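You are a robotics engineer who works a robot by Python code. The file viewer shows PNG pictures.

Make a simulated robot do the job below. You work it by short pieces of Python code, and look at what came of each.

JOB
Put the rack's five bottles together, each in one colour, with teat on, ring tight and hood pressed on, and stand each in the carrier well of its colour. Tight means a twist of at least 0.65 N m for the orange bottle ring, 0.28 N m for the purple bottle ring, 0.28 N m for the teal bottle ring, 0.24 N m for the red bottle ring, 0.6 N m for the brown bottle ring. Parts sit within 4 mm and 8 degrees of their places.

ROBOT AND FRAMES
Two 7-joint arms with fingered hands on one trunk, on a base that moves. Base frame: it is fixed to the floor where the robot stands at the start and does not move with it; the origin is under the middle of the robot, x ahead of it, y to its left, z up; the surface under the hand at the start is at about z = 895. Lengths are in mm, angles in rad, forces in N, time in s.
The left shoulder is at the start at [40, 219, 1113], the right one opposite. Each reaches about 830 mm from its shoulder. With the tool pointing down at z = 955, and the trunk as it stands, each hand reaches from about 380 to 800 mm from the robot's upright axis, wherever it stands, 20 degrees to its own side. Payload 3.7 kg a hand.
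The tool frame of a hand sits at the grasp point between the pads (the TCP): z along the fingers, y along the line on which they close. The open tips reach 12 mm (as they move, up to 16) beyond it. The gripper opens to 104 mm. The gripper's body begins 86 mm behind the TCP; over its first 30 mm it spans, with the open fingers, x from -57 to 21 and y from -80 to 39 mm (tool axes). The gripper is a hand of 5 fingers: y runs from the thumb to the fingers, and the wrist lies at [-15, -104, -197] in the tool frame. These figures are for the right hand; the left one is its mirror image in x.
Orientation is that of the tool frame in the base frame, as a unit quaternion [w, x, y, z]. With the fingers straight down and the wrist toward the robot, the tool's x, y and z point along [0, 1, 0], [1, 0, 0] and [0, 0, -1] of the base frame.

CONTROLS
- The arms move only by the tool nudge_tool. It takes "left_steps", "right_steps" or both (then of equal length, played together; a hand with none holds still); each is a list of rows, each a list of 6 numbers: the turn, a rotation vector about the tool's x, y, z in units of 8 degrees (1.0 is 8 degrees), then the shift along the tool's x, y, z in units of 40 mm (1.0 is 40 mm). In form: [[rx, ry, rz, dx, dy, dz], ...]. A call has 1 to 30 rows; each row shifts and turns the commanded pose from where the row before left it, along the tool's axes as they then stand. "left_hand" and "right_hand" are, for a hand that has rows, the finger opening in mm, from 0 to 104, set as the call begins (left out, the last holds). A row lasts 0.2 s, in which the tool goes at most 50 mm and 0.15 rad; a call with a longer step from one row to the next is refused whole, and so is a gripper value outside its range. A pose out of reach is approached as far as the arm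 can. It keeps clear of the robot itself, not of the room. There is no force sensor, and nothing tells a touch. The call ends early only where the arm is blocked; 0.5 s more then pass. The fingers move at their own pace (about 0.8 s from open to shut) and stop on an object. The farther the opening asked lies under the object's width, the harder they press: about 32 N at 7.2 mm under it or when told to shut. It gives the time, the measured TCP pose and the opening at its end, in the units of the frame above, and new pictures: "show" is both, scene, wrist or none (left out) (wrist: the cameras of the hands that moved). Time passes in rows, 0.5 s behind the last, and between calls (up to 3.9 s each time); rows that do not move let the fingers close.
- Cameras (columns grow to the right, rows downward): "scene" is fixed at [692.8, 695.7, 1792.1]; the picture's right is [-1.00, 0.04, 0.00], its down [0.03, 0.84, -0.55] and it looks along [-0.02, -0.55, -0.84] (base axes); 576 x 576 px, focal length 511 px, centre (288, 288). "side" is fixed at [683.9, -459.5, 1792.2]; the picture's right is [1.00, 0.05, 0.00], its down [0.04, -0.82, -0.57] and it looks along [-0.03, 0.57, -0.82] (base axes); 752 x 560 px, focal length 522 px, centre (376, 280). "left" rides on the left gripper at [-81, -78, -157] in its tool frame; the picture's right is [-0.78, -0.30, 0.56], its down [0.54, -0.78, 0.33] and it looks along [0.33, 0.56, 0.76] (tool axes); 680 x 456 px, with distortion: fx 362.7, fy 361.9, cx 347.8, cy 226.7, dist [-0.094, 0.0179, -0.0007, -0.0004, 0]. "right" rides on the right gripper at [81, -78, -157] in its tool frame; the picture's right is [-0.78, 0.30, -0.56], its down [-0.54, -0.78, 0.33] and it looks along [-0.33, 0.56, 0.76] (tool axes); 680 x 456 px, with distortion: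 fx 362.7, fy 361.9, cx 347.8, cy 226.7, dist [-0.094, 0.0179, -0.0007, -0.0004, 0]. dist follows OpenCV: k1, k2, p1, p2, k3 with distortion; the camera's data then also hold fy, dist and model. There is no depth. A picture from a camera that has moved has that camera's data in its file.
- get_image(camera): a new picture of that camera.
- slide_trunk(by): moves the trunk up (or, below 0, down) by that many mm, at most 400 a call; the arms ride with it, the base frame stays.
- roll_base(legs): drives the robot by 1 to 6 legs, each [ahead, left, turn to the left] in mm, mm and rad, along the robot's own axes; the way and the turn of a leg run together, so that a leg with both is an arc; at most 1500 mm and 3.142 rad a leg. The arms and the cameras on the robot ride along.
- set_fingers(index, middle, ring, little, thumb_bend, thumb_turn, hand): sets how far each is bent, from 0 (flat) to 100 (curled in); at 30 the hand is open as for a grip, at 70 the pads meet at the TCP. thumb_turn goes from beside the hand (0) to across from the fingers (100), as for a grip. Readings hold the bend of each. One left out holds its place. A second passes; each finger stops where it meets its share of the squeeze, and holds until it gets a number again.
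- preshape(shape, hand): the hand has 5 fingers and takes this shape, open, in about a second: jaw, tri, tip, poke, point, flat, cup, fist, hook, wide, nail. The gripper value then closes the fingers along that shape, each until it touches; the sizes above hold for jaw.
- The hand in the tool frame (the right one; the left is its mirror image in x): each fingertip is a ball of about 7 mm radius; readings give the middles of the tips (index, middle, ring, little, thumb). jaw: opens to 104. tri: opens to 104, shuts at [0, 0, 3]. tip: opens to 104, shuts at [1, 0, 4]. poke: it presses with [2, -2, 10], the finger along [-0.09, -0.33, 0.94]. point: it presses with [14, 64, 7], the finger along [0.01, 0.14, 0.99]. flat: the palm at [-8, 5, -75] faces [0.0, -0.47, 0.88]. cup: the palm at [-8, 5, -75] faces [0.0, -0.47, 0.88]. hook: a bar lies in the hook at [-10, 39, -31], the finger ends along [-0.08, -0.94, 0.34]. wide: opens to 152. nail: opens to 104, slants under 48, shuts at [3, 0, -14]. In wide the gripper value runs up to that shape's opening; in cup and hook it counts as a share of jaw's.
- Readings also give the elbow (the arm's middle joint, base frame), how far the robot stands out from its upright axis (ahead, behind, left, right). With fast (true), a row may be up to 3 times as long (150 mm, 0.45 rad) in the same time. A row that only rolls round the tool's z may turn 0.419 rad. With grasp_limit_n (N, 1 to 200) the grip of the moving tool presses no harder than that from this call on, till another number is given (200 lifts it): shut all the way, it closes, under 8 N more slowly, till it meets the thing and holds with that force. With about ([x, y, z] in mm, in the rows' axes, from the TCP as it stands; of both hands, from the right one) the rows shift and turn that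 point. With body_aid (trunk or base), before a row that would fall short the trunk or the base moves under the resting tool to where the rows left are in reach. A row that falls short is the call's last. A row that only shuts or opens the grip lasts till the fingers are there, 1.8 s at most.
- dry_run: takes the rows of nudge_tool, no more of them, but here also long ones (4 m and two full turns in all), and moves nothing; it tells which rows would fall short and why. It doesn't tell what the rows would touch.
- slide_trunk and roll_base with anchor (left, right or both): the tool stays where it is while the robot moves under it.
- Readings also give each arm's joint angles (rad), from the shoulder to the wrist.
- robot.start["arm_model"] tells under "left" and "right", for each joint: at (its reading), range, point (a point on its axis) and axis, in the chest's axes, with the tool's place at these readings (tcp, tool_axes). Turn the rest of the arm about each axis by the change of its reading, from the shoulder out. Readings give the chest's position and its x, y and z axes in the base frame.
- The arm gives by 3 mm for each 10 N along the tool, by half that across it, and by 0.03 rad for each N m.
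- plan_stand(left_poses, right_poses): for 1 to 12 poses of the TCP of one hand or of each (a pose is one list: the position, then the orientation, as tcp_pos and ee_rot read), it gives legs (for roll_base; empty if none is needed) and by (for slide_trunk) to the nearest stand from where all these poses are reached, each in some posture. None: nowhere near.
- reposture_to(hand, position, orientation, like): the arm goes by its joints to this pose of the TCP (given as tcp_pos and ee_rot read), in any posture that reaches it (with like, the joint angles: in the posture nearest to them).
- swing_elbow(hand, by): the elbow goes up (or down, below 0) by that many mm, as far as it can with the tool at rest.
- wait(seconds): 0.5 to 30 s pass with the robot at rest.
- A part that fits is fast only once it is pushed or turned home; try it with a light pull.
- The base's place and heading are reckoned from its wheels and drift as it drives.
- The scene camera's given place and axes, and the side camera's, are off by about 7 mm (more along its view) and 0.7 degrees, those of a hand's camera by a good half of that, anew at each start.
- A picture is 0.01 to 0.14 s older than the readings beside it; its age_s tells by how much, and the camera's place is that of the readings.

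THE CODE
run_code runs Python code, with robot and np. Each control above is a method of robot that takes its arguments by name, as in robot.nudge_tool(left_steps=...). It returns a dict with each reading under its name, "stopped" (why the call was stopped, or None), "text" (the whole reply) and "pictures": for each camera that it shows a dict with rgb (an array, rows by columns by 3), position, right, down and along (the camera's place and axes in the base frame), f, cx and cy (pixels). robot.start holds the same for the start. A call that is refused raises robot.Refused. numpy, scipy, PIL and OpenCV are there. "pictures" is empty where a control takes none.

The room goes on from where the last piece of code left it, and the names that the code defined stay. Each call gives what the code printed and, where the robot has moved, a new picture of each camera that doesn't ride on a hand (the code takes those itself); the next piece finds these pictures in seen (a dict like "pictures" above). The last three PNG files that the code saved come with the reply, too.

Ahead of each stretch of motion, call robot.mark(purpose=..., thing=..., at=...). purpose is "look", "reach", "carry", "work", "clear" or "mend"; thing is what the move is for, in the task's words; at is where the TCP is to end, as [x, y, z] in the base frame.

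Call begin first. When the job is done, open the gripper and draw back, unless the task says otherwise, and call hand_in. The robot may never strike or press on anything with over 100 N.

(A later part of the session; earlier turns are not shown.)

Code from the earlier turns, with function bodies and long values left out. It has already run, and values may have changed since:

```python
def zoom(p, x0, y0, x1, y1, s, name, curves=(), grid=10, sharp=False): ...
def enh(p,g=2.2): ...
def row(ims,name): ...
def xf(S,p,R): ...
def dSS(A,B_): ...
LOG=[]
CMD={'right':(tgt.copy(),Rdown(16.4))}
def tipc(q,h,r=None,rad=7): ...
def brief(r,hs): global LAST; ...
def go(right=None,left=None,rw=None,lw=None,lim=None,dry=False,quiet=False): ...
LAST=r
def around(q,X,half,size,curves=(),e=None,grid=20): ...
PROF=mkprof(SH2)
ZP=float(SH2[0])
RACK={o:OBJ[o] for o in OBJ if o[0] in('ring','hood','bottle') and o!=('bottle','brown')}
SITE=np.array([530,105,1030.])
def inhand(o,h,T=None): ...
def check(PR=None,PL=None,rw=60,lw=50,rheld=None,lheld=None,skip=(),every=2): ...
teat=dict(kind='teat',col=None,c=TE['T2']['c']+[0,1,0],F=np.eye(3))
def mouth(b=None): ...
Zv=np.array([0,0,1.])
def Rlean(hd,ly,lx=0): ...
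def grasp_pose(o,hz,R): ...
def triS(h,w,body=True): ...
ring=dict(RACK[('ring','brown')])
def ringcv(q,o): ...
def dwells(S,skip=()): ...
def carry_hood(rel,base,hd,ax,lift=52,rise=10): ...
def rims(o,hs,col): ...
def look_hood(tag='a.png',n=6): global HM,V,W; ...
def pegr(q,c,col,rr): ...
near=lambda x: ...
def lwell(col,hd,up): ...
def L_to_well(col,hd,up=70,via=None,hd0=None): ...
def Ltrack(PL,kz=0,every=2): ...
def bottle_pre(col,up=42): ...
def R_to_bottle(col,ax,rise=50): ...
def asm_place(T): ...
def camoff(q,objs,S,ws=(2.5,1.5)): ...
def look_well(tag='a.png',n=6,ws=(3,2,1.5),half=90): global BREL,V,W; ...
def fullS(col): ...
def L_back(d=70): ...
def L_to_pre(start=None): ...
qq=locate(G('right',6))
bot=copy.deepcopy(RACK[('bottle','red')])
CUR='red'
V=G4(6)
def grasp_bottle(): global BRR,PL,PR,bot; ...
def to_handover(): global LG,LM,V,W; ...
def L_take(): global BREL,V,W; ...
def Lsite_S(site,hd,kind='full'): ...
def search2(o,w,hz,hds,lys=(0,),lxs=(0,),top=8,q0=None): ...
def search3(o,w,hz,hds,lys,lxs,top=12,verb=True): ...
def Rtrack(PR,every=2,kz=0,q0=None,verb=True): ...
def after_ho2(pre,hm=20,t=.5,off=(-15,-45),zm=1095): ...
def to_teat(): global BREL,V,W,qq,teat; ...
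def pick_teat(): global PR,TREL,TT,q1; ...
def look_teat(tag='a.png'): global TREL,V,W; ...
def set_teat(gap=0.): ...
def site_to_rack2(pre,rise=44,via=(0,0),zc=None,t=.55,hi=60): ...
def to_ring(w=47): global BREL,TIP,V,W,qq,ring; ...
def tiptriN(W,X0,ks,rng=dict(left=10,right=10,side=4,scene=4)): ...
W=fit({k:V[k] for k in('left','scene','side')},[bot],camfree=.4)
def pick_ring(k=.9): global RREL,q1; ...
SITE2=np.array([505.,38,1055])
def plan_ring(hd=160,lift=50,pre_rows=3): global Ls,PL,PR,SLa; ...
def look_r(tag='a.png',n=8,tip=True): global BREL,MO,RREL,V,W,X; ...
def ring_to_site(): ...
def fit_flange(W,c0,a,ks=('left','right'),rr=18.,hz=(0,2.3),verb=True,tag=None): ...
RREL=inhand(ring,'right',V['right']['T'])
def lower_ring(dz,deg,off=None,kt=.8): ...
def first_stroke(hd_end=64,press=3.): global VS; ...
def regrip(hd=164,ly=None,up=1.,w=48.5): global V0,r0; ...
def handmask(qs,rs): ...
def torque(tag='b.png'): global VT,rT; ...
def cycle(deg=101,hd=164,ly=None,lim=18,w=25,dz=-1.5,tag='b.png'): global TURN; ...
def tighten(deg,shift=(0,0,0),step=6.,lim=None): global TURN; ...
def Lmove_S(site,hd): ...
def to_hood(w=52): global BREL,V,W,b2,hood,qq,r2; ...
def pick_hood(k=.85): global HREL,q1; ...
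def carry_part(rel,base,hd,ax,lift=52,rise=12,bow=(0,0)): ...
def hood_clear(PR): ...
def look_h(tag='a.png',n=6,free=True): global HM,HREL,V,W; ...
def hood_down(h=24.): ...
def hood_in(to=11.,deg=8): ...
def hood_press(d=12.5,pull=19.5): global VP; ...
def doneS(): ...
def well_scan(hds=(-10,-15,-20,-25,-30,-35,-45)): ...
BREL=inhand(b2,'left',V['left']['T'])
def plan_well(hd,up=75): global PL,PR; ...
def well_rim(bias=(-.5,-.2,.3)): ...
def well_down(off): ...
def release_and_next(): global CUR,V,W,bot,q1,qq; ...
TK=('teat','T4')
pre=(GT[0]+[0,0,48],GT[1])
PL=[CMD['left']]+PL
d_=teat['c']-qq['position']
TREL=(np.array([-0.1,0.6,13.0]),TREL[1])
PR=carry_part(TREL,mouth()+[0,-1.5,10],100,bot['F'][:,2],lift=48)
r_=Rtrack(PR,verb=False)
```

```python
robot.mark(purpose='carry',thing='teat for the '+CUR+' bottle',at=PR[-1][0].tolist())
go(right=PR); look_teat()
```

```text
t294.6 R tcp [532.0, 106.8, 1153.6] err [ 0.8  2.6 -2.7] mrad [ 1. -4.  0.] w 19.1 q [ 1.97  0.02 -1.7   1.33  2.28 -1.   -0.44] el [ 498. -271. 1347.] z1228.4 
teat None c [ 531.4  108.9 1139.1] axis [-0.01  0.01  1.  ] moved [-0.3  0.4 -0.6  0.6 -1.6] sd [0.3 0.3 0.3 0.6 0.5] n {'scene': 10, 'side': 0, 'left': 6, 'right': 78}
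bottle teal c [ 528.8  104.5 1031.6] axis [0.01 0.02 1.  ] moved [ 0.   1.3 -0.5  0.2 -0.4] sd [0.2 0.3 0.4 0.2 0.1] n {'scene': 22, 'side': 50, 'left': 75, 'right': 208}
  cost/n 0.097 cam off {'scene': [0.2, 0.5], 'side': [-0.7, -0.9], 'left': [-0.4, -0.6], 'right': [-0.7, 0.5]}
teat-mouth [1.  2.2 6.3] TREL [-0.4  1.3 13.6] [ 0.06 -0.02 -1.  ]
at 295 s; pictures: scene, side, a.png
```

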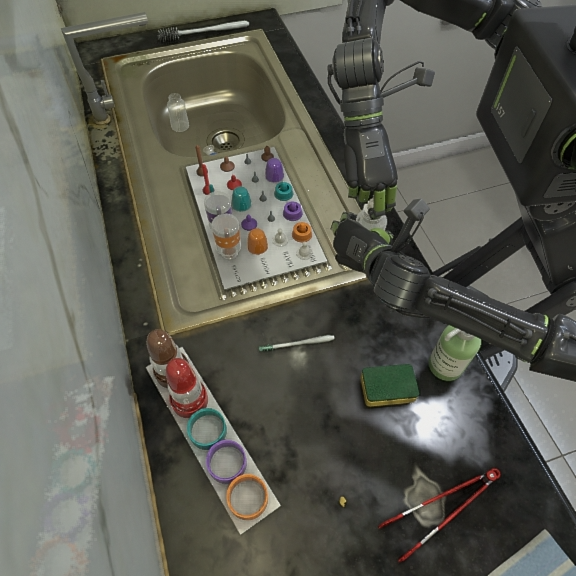

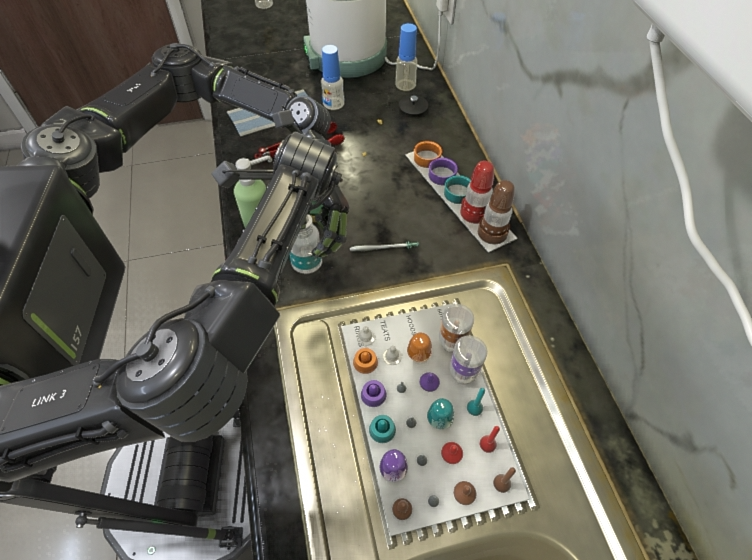

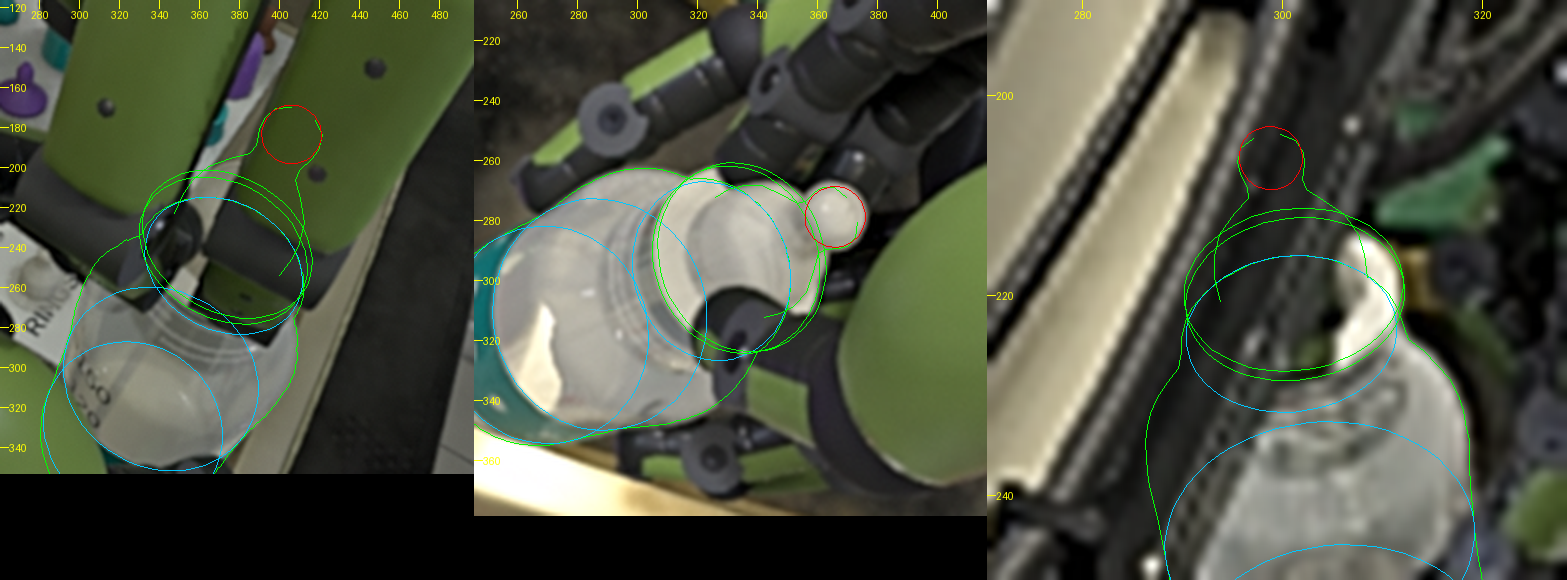

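```python
set_teat(-0.5); brief(LAST,['left'])
a_=V['right']; row([zoom(enh(V['right'],1.2),270,230,400,350,7,None,[],grid=20),zoom(enh(V['scene'],1.),345,185,400,245,12,None,[],grid=20)],'b.png')
```

```text
t295.8 R tcp [530.3, 105.5, 1145.9] err [-0.1  3.4 -3.6] mrad [-5. -2.  1.] w 19.1 q [ 1.96  0.03 -1.7   1.33  2.28 -1.01 -0.44] el [ 499. -273. 1344.] z1228.4 
teat None c [ 530.6  106.3 1131.7] axis [0.01 0.02 1.  ] moved [ 1.   0.4 -0.2 -0.1 -0. ] sd [0.3 0.3 0.4 0.6 0.5] n {'scene': 8, 'side': 0, 'left': 2, 'right': 80}
bottle teal c [ 528.   104.3 1030.4] axis [0.01 0.01 1.  ] moved [-0.8 -0.8 -1.1  0.5 -0.2] sd [0.2 0.3 0.4 0.2 0.2] n {'scene': 14, 'side': 38, 'left': 59, 'right': 188}
  cost/n 0.084 cam off {'scene': [0.5, 0.4], 'side': [-0.9, -0.5], 'left': [-0.2, 0.1], 'right': [0.1, 0.7]}
teat-mouth [ 1.1  0.8 -0.1] TREL [-1.4  1.5 13.7] [ 0.06 -0.01 -1.  ]
t295.8 L tcp [530.5, 107.1, 1082.4] err [-1.1  0.4  1.4] mrad [ 1.  1. -5.] w 42.1 q [ 1.23  1.22 -1.26  1.85  2.33 -0.95  0.05] el [ 256.  425. 1193.] z1228.4
at 296 s; pictures: scene, side, a.png, b.png
```

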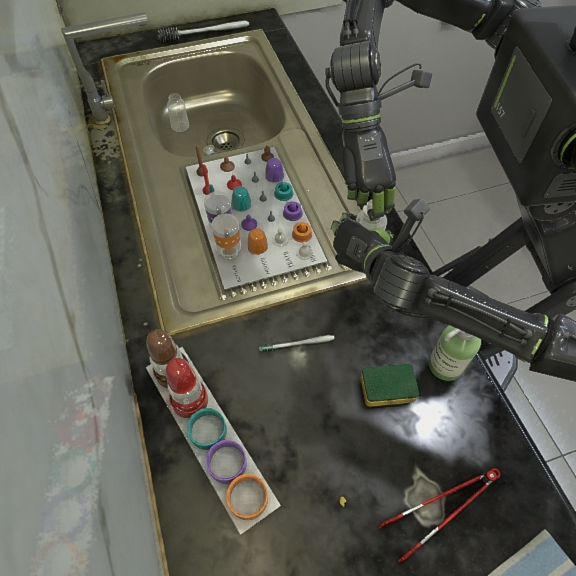

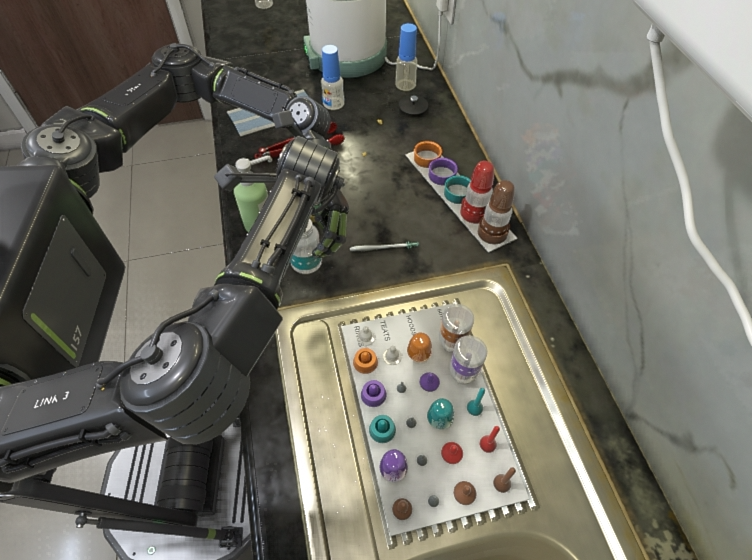

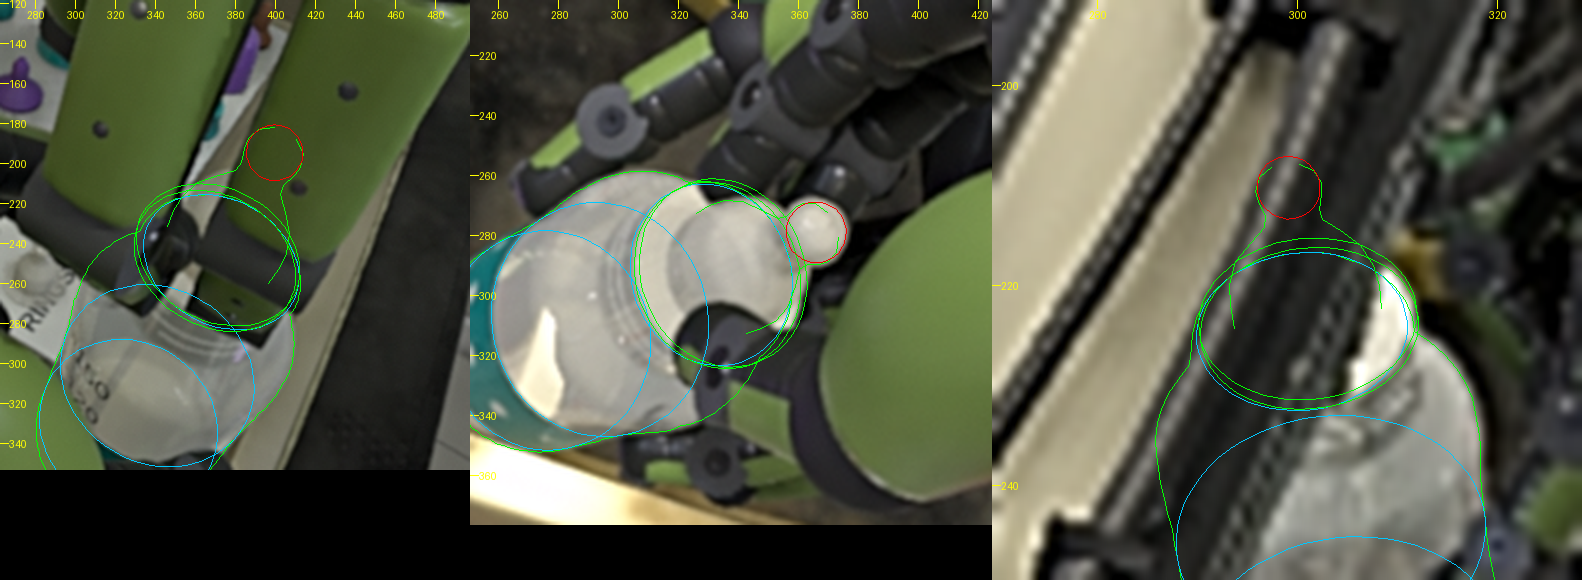

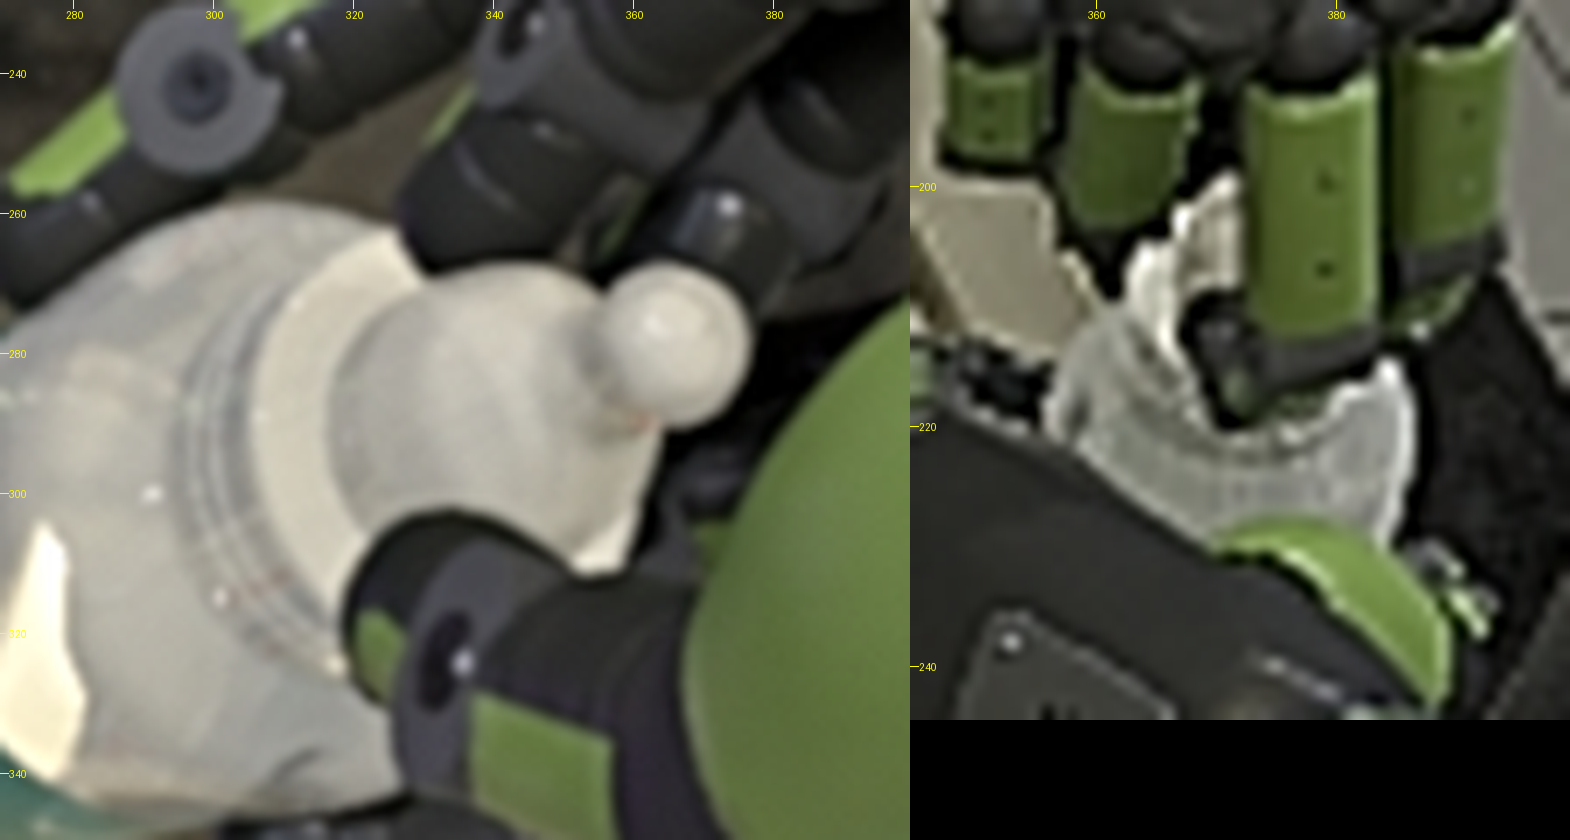

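```python
for r in LOG[-3:]:
    print(r['time'] if 'time' in r else '', r['left_tcp_pos'], r['right_tcp_pos'], np.round(r['left_joint angles'],3))
print(CMD['right'][0],V['right']['T'][0],V['left']['T'][0])
row([zoom(enh(V['left'],2.0),320,200,430,320,7,None,[],grid=20)],'b.png')
```

```text
[530.4, 106.8, 1082.4] [532.0, 106.8, 1153.6] [ 1.24  1.22 -1.26  1.85  2.33 -0.95  0.05]
 [530.5, 107.1, 1082.4] [530.3, 105.5, 1145.9] [ 1.23  1.22 -1.26  1.85  2.33 -0.95  0.05]
 [530.5, 107.1, 1082.4] [530.3, 105.5, 1145.9] [ 1.23  1.22 -1.26  1.85  2.33 -0.95  0.05]
[ 530.43  102.09 1149.54] [ 530.29  105.24 1145.47] [ 530.77  106.73 1082.62]
at 296 s; pictures: b.png
```

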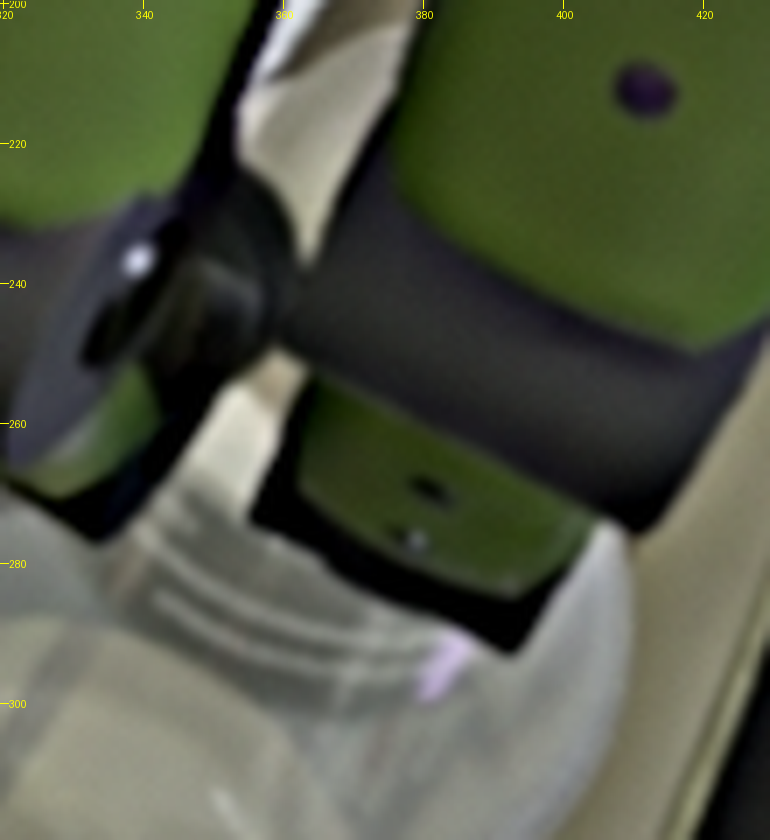

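```python
a=bot['F'][:,2]; fc=fit_flange(W,mouth()+a,a,hz=(0,.8),rr=17.9); print(fc-mouth())
RK=('ring','teal'); SLA={'site':Lsite_S(SITE,-120,'bottle')[0]}
search3(RK,48,13,range(15,136,15),(0,-8,-13,-17),(0,-6,6),top=16)
```

```text
flange [ 530.2  105.8 1133.1] n [1, 38] cost/n 0.034 sd [0.18 0.18 0.39]
[0.69 0.35 1.36]
  d 12.1 hd 60 lean 0,0 by ('ring', 'purple') plate 5.7 L {'site': 224} q [ 1.22  0.72 -1.41  1.6   1.37 -0.86 -0.1 ]
  d 13.4 hd 60 lean 0,-6 by ('ring', 'purple') plate 2.6 L {'site': 226} q [ 1.18  0.77 -1.41  1.64  1.38 -0.73 -0.14]
  d 11.0 hd 60 lean 0,6 by ('ring', 'purple') plate 2.4 L {'site': 221} q [ 1.25  0.65 -1.42  1.54  1.37 -0.98 -0.09]
  d 9.9 hd 60 lean -8,0 by ('ring', 'purple') plate 4.5 L {'site': 216} q [ 1.25  0.73 -1.47  1.7   1.15 -0.84  0.05]
  d 11.6 hd 60 lean -8,-6 by ('ring', 'purple') plate 2.5 L {'site': 220} q [ 1.21  0.78 -1.47  1.74  1.11 -0.71  0.06]
  d 10.4 hd 60 lean -13,-6 by ('ring', 'purple') plate 2.5 L {'site': 215} q [ 1.22  0.78 -1.51  1.79  0.93 -0.72  0.19]
  d 9.7 hd 45 lean -13,-6 by peg plate 2.5 L {'site': 196} q [ 1.22  0.74 -1.53  1.86  0.65 -0.91  0.62]
  d 10.6 hd 45 lean -17,-6 by peg plate 2.5 L {'site': 188} q [ 1.23  0.72 -1.56  1.88  0.57 -0.97  0.67]
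  d 8.8 hd 60 lean -8,6 by ('ring', 'purple') plate 1.3 L {'site': 212} q [ 1.28  0.66 -1.48  1.64  1.18 -0.96  0.03]
  d 8.6 hd 45 lean -8,-6 by peg plate 2.5 L {'site': 206} q [ 1.22  0.76 -1.51  1.82  0.78 -0.84  0.56]
  d 9.2 hd 45 lean -17,0 by peg plate 3.2 L {'site': 178} q [ 1.29  0.67 -1.59  1.82  0.7  -1.03  0.6 ]
  d 9.2 hd 60 lean -17,-6 by ('ring', 'purple') plate 2.5 L {'site': 210} q [ 1.23  0.78 -1.54  1.83  0.8  -0.75  0.28]
  d 8.5 hd 45 lean -13,0 by peg plate 3.8 L {'site': 185} q [ 1.28  0.69 -1.55  1.8   0.79 -0.99  0.55]
  d 8.5 hd 60 lean -13,0 by ('ring', 'purple') plate 3.8 L {'site': 210} q [ 1.26  0.73 -1.52  1.75  1.   -0.84  0.14]
  d 7.6 hd 45 lean -8,0 by peg plate 4.5 L {'site': 195} q [ 1.26  0.71 -1.51  1.76  0.9  -0.94  0.49]
  d 6.8 hd 45 lean 0,-6 by peg plate 2.6 L {'site': 224} q [ 1.19  0.78 -1.45  1.75  1.   -0.76  0.42]
at 296 s; pictures: none, as the robot has not moved
```

```python
search3(RK,48,13,(48,52,56,60),(-15,-17),(0,),top=8)
GR=grasp_pose(RK,13,Rlean(53,-16,0)); pre=(GR[0]+[0,0,45],GR[1]); PR=site_to_rack2(pre,rise=50)
print(Rtrack(PR,verb=False)); check(PR,None,rw=47,lw=54,lheld=('bottle',BREL))
tS=np.array([[*(mouth()+[0,0,z]),r] for z,r in ((8,13),(18,9),(26,6),(33,6))]); print('teat',[round(dSS(xf(triS('right',47),*T),tS)) for T in PR])
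```

```text
d 10.4 hd 48 lean -15,0 by peg plate 3.5 L {'site': 189} q [ 1.28  0.69 -1.56  1.81  0.78 -0.97  0.5 ]
  d 12.3 hd 52 lean -15,0 by peg plate 3.5 L {'site': 200} q [ 1.28  0.7  -1.55  1.8   0.82 -0.93  0.4 ]
  d 10.6 hd 56 lean -15,0 by ('ring', 'purple') plate 3.5 L {'site': 208} q [ 1.27  0.72 -1.54  1.79  0.88 -0.89  0.3 ]
  d 10.7 hd 48 lean -17,0 by peg plate 3.2 L {'site': 186} q [ 1.29  0.68 -1.58  1.82  0.73 -0.99  0.53]
  d 12.3 hd 52 lean -17,0 by ('ring', 'purple') plate 3.2 L {'site': 197} q [ 1.28  0.7  -1.57  1.81  0.77 -0.94  0.43]
  d 9.8 hd 56 lean -17,0 by ('ring', 'purple') plate 3.2 L {'site': 206} q [ 1.28  0.71 -1.56  1.81  0.83 -0.9   0.33]
  d 8.0 hd 60 lean -15,0 by ('ring', 'purple') plate 3.5 L {'site': 208} q [ 1.27  0.73 -1.53  1.77  0.94 -0.85  0.18]
  d 7.5 hd 60 lean -17,0 by ('ring', 'purple') plate 3.2 L {'site': 206} q [ 1.27  0.72 -1.55  1.79  0.89 -0.86  0.22]
(np.float64(0.22176342614342737), np.float64(0.18597381391166978), np.float64(1.6779762462738327e-07), array([ 1.98,  0.52, -2.36,  1.85,  0.94, -0.52,  0.87]), array([ 484.52, -430.45, 1328.55]), np.float64(-0.5022714561628994))
18 rows
  R-L [10, 10, 14, 24, 36, 44, 51, 76, 103, 120, 134, 149, 171, 192, 204, 204, 201, 201]
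  R-rack [224, 224, 229, 242, 257, 260, 254, 242, 230, 207, 182, 153, 120, 92, 66, 44, 30, 26]
  L-rack 141  disp 61  chest 118  mgR 19  mgL 53  ikerr 0
  end R [ 1.98  0.52 -2.36  1.85  0.94 -0.52  0.87] [ 485. -430. 1329.] L [ 1.23  1.21 -1.26  1.84  2.34 -0.95  0.04] [ 256.  424. 1190.]
teat [8, 8, 9, 14, 17, 14, 31, 65, 102, 130, 150, 174, 197, 215, 217, 218, 219, 220]
at 296 s; pictures: none, as the robot has not moved
```

```python
GR=grasp_pose(RK,13,Rlean(52,-16,0)); pre=(GR[0]+[0,0,45],GR[1]); PR=site_to_rack2(pre,rise=50)
to_ring()
```

```text
t300.6 R tcp [681.2, -150.5, 965.8] err [-1.   2.7 -1.3] mrad [ 1. -1. -3.] w 47.7 q [ 1.87  0.59 -2.19  1.86  0.94 -0.65  0.78] el [ 484. -449. 1300.] z1227.0 
t300.6 L tcp [531.4, 107.5, 1083.2] err [-0.2  0.8  2.2] mrad [ 2.  1. -4.] w 42.1 q [ 1.24  1.22 -1.26  1.85  2.34 -0.96  0.05] el [ 255.  424. 1192.] z1227.0 
locate n 1322 cost/n 0.033 true-read [1.4 0.3 0.2] true-cmd [ 0.   2.8 -1.5] mrad [-3.  -1.1 -4.1]
ring teal c [ 682.4 -154.3  905.6] axis [ 0. -0.  1.] moved [-0.3  0.1  0.3  0.   0.1] sd [0.3 0.1 0.4 0.3 0.3] n {'right': 191}
  cost/n 0.045 cam off {'right': [-0.0, 0.0]}
bottle teal c [ 528.6  102.8 1031.4] axis [0.02 0.03 1.  ] moved [ 1.  -0.5  1.  -1.   0.7] sd [0.3 0.3 0.3 0.6 0.2] n {'left': 103, 'scene': 18, 'side': 102}
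teat None c [ 531.1  105.  1131. ] axis [0.02 0.02 1.  ] moved [ 1.7 -0.3 -1.7 -0.5  0.5] sd [0.3 0.4 0.3 0.4 0.2] n {'left': 158, 'scene': 43, 'side': 43}
  cost/n 0.093 cam off {'left': [0.3, -0.2], 'scene': [-0.4, 0.7], 'side': [-0.4, 0.1]}
teat-mouth [ 0.4 -1.1 -1.7]
at 301 s; pictures: scene, side, a.png
```

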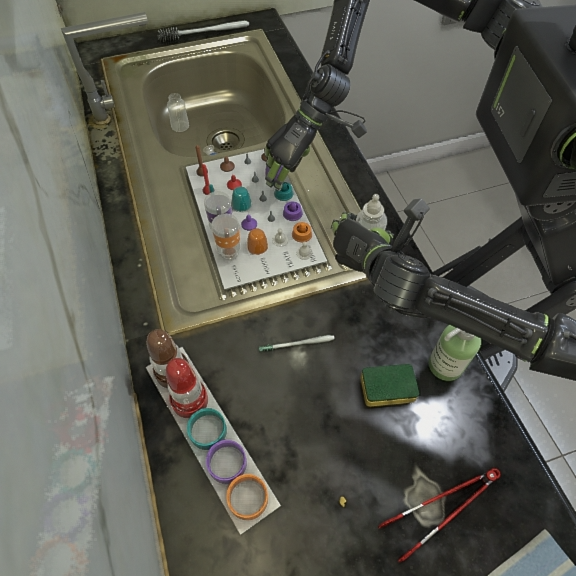

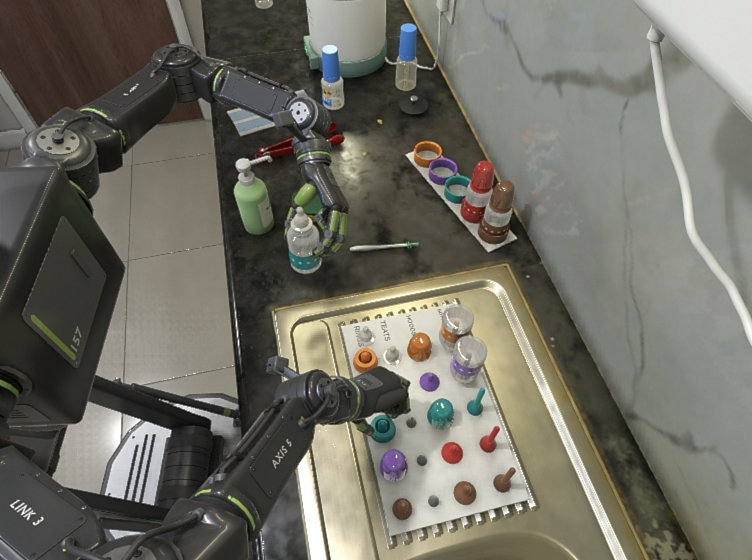

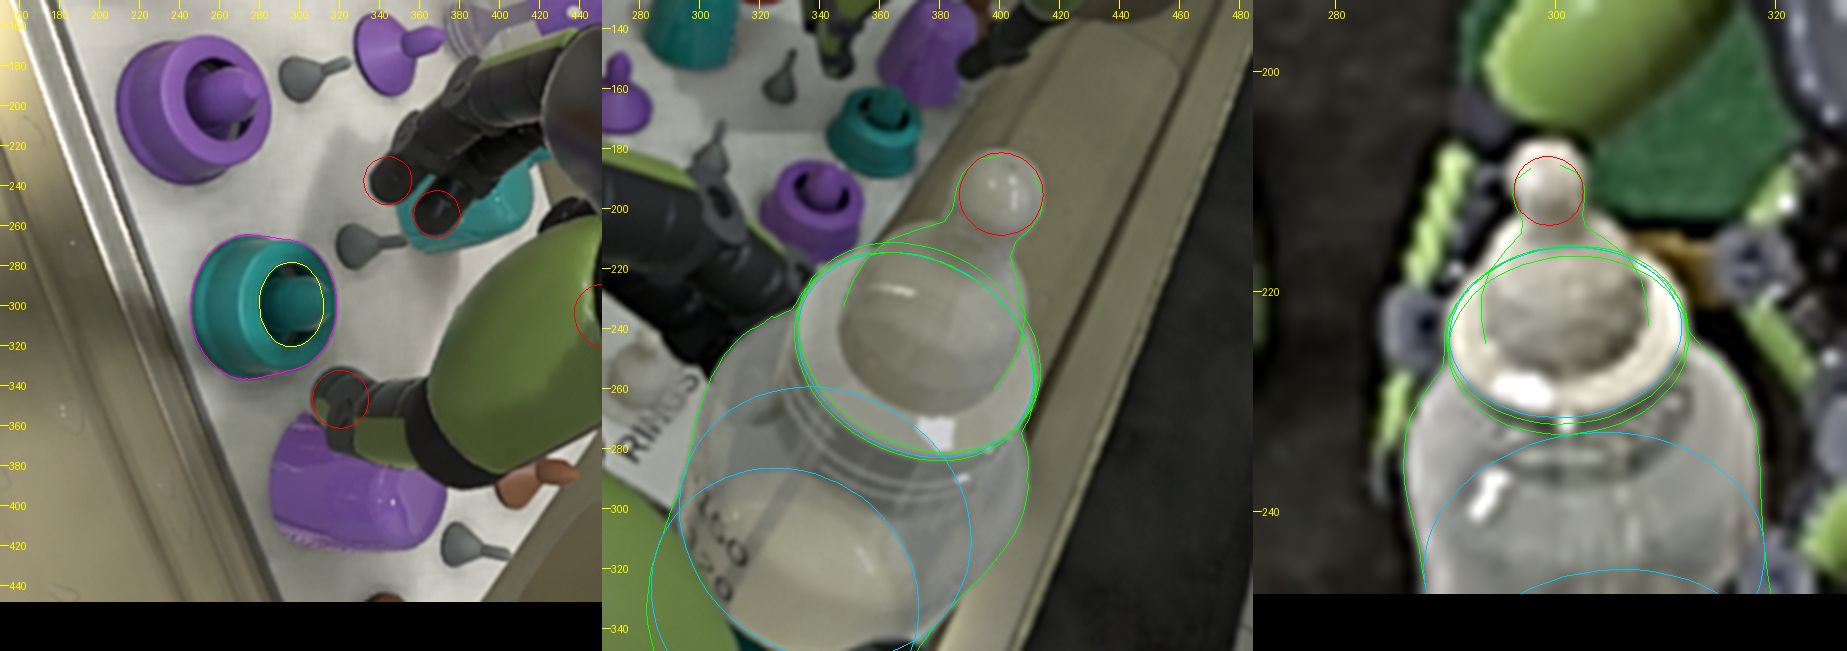

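```python
pick_ring()
plan_ring(165,54)
PR=carry_part(RREL,SITE2+[0,-1.5,148.3],165,Zv,lift=54,rise=14)
print(Rtrack(PR,verb=False)); check(PR,PL,rw=42,lw=54,rheld=('ring',RREL),lheld=('full',BREL))
```

```text
t302.4 R tcp [683.4, -153.8, 920.8] err [ 1.4  1.9 -1.3] mrad [ 1. -1. -3.] w 47.7 q [ 1.75  0.58 -2.19  1.82  0.79 -0.64  0.85] el [ 494. -448. 1265.] z1229.1 
t303.5 R tcp [683.5, -153.9, 921.1] err [ 1.5  1.8 -1. ] mrad [ 1. -1. -3.] w 36.2 q [ 1.75  0.58 -2.19  1.82  0.79 -0.64  0.85] el [ 494. -448. 1265.] z1229.1 
   tips [7.2, 25.5, 4.4] [-10.3, 22.6, 2.6] [-0.1, -25.7, 1.8] [56.0, 58.0, 98.0, 99.0, 55.0, 100.0]
locate n 1152 cost/n 0.044 true-read [0.9 0.1 0.3] true-cmd [ 1.2  2.5 -0.8] mrad [-3.3 -1.1 -4.4]
ring teal c [ 682.9 -153.1  906. ] axis [0.   0.01 1.  ] moved [ 0.4  1.3  0.5 -0.3  0. ] sd [0.4 0.1 0.3 0.5 0.4] n {'right': 165}
  cost/n 0.063 cam off {'right': [-0.0, 0.0]}
RREL [ 4.6 -0.2 14.5] [-0.28  0.   -0.96]
(np.float64(0.30870623717926515), np.float64(0.32035597129501614), np.float64(1.516828677273812e-07), array([ 1.93,  0.11, -1.49,  1.27,  2.53, -1.52, -1.61]), array([ 504.81, -299.6 , 1342.08]), np.float64(-0.5164561057524732))
20 rows
  R-L [199, 199, 200, 202, 187, 165, 141, 121, 103, 87, 78, 68, 53, 41, 31, 24, 14, 2, -5, -8]
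  R-rack [-22, -22, -18, 9, 43, 83, 117, 148, 175, 203, 227, 243, 251, 258, 266, 273, 277, 278, 276, 276]
  L-rack 141  disp 59  chest 128  mgR 32  mgL 51  ikerr 0
  end R [ 1.93  0.11 -1.49  1.27  2.53 -1.52 -1.61] [ 505. -300. 1342.] L [ 1.33  0.93 -1.26  1.74  2.36 -1.23 -0.04] [ 339.  384. 1187.]
170:5/m39 160:7/m41 150:9/m44 140:11/m48 130:15/m53 120:17/m59 110:15/m65 100:12/m59 90:9/m47 80:7/m32 70:6/m19 60:6/m9
(np.float64(0.3081758217443997), np.float64(0.32054970030985164), np.float64(1.5118897375231635e-07), array([ 1.93,  0.11, -1.48,  1.27,  2.53, -1.52, -1.61]), array([ 504.62, -299.4 , 1342.55]), np.float64(-0.5168895072273719))
20 rows
  R-L [199, 199, 200, 202, 187, 165, 141, 121, 103, 87, 78, 68, 53, 42, 32, 25, 14, 3, -4, -7]
  R-rack [-22, -22, -18, 9, 44, 83, 118, 148, 176, 203, 228, 243, 252, 259, 267, 274, 278, 279, 277, 277]
  L-rack 141  disp 59  chest 128  mgR 32  mgL 51  ikerr 0
  end R [ 1.93  0.11 -1.48  1.27  2.53 -1.52 -1.61] [ 505. -299. 1343.] L [ 1.33  0.93 -1.26  1.74  2.36 -1.23 -0.04] [ 339.  384. 1187.]
at 304 s; pictures: scene, side, a.png
```

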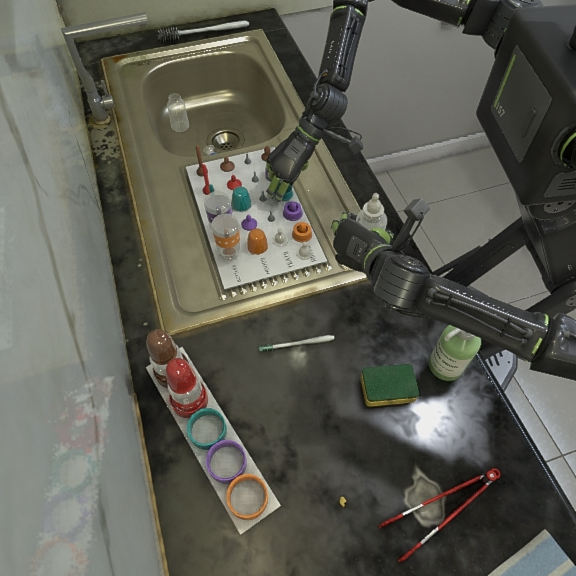

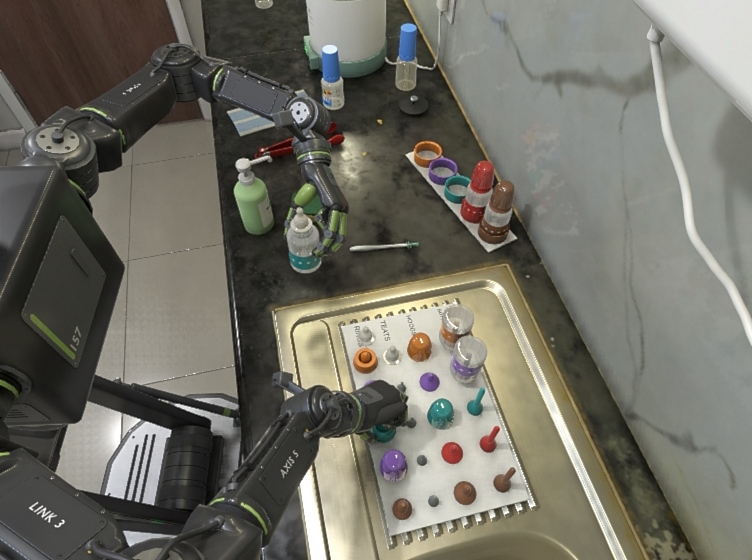

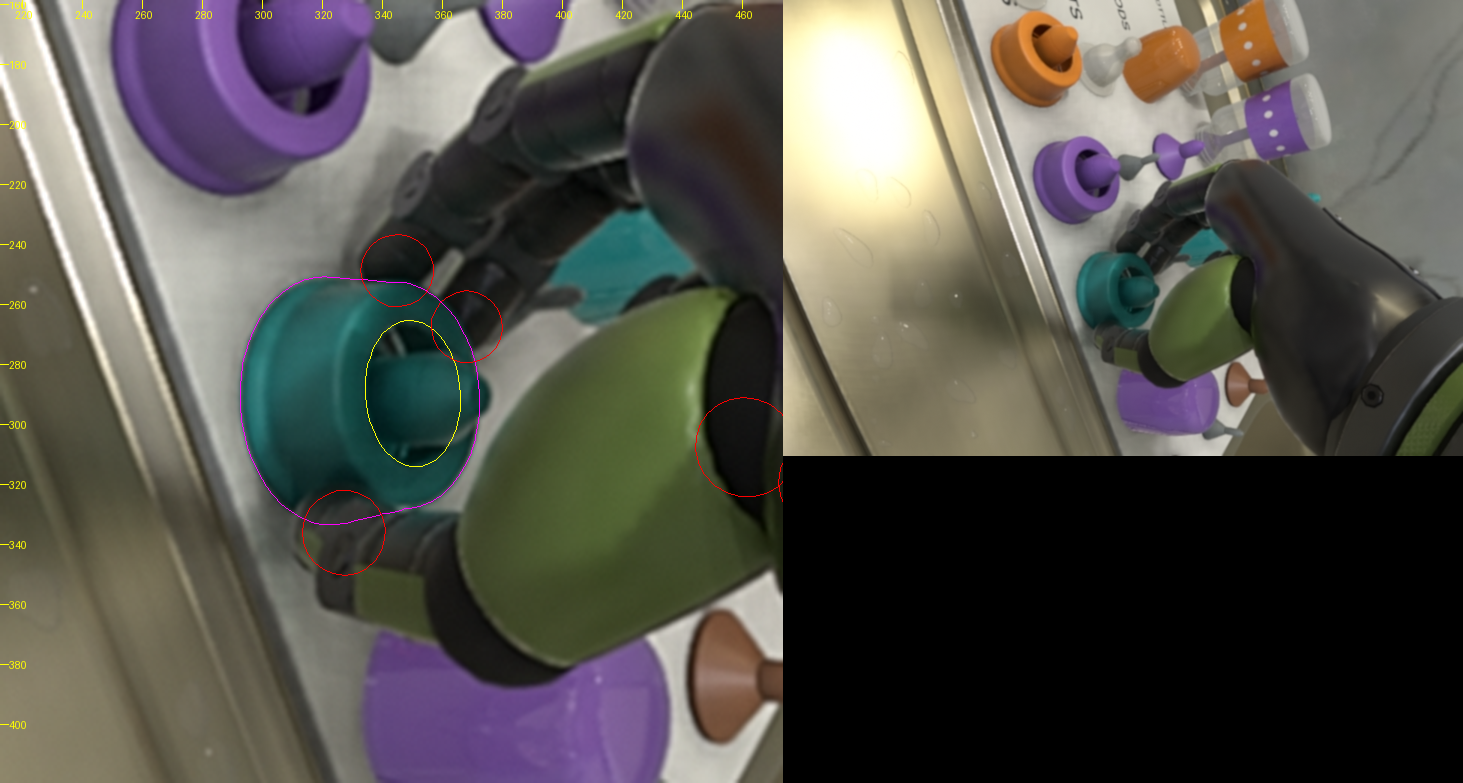

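```python
ring_to_site()
a=bot['F'][:,2]; fc=fit_flange(W,mouth()+a,a,hz=(0,.8),rr=17.9,tag='b.png'); FL=fc-mouth(); print('FL',FL.round(2)); RREL=inhand(ring,'right',V['right']['T'])
```

```text
t307.9 R tcp [506.7, 40.4, 1216.2] err [ 1.7  3.5 -2.3] mrad [-1. -1. -1.] w 32.3 q [ 1.9   0.11 -1.43  1.28  2.48 -1.53 -1.58] el [ 504. -299. 1333.] z1227.9 
t307.9 L tcp [509.3, 40.1, 1108.9] err [1.3 0.4 2.4] mrad [-1.  3. -2.] w 41.7 q [ 1.34  0.92 -1.26  1.74  2.36 -1.23 -0.03] el [ 338.  385. 1188.] z1227.9 
mouth [ 507.4   37.6 1159.1] ax [ 0.01 -0.02  1.  ] | ring [ 505.6   38.1 1198. ] ax [0.04 0.04 1.  ] | ring-mouth [-2.4  1.2 38.9] in hand [ 6.9 -0.3 17. ]
  tip right [315.9 299.4] [1.5 5.3 0. ]  tip left [403.4 187.8] [-0.8 -2.5  0. ]
flange [ 507.2   38.  1160.2] n [74, 63] cost/n 0.088 sd [0.07 0.07 0.12]
FL [-0.17  0.41  1.17]
at 308 s; pictures: scene, side, a.png, b.png
```

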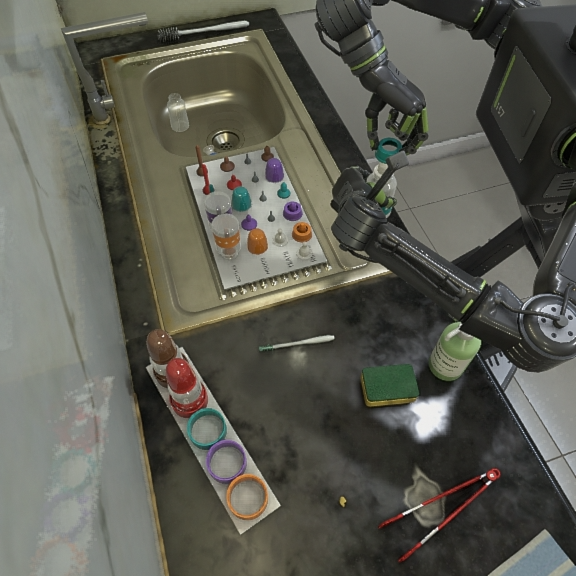

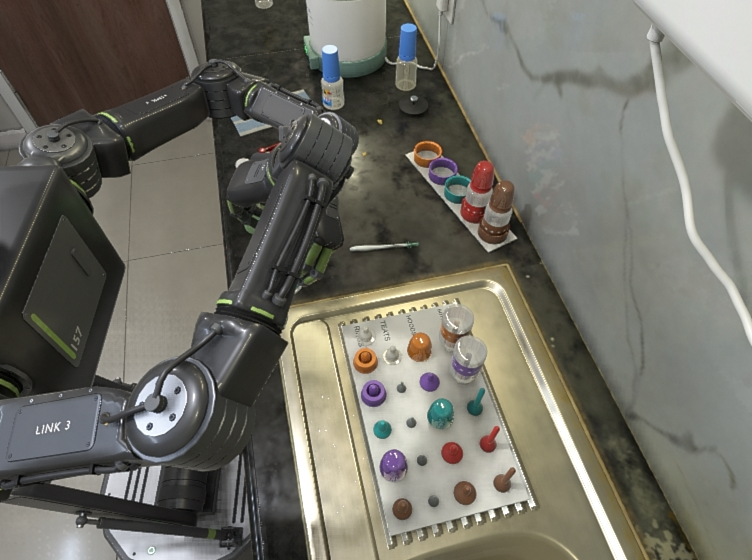

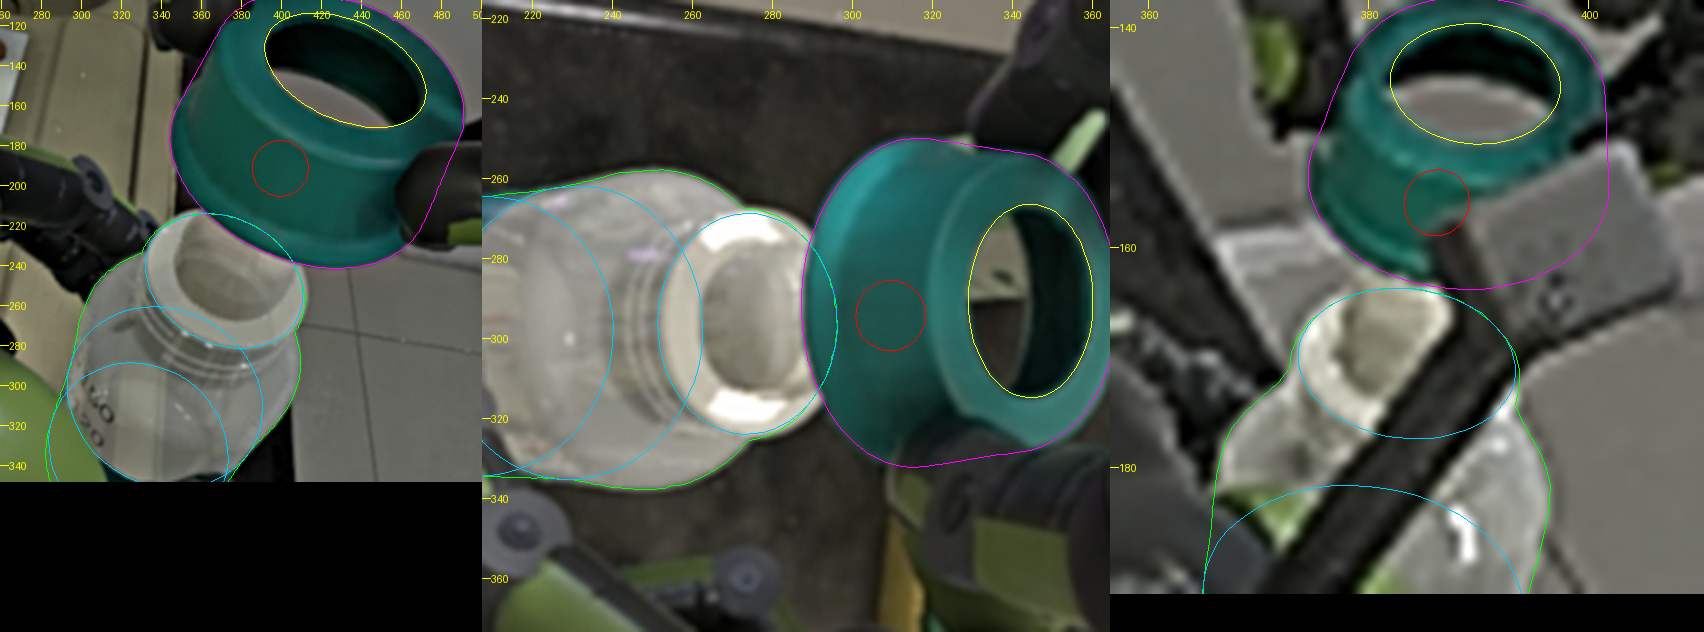

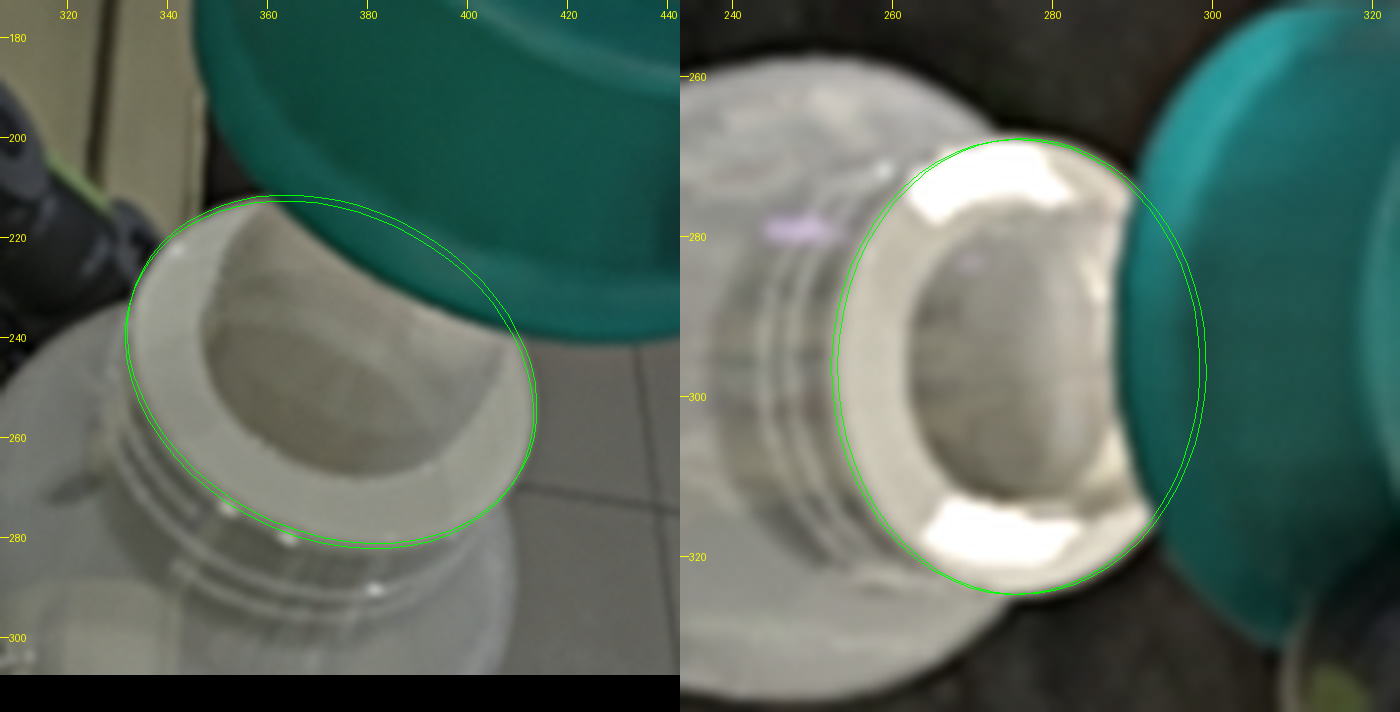

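```python
print(LAST['right_fingertips'],[LAST[k] for k in LAST if 'right' in k and ('bend' in k or 'finger' in k)])
print(RREL[0].round(1),RREL[1][:,2].round(3)); print(PROF['ring'].round(1))
tp=np.array(LAST['right_fingertips'])[[0,1,4]]; 
for t_ in tp:
    d_=t_-RREL[0]; h_=d_@RREL[1][:,2]; print('tip height on ring',round(h_,1),'radius',round(np.linalg.norm(d_-h_*RREL[1][:,2]),1))
row([around(W['right'],ring['c']+[0,0,12],55,700,ringcv(W['right'],ring)+tipc(W['right'],'right'),e=1.3),around(W['left'],ring['c']+[0,0,12],55,700,ringcv(W['left'],ring),e=1.8),around(W['scene'],ring['c']+[0,0,12],55,700,[],e=1.3)],'a.png')
```

```text
[[8.3, 24.3, 4.0], [-8.1, 21.2, 4.1], [-25.0, -3.7, -66.0], [-36.9, -6.0, -70.7], [0.2, -25.1, 3.3]] [[57.0, 59.0, 100.0, 100.0, 56.0, 100.0], [[8.3, 24.3, 4.0], [-8.1, 21.2, 4.1], [-25.0, -3.7, -66.0], [-36.9, -6.0, -70.7], [0.2, -25.1, 3.3]]]
[ 6.9 -0.3 17. ] [-0.32 -0.03 -0.95]
[[23.2  0. ]
 [19.8 18.4]
 [19.2 19.5]
 [17.9 20. ]]
tip height on ring 11.1 radius 25.5
tip height on ring 16.4 radius 24.1
tip height on ring 15.8 radius 24.5
at 308 s; pictures: none, as the robot has not moved
```

```python
row([around(W['right'],ring['c']+[0,0,12],55,600,ringcv(W['right'],ring)+tipc(W['right'],'right'),e=1.3),around(W['left'],ring['c']+[0,0,12],55,600,ringcv(W['left'],ring),e=1.8),around(W['scene'],ring['c']+[0,0,12],55,600,[],e=1.3)],'d.png')
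import os; print(os.getcwd(), os.listdir('.')[:20])
```

```text
/workdir/runs/start0 ['now.json', '.link', '.new', 'a.png', '.mark', 'c.png', '.shown', 'd.png', 'printed.txt', 'left.png', 'pics', 'b.png', 'right.png']
at 308 s; pictures: d.png
```

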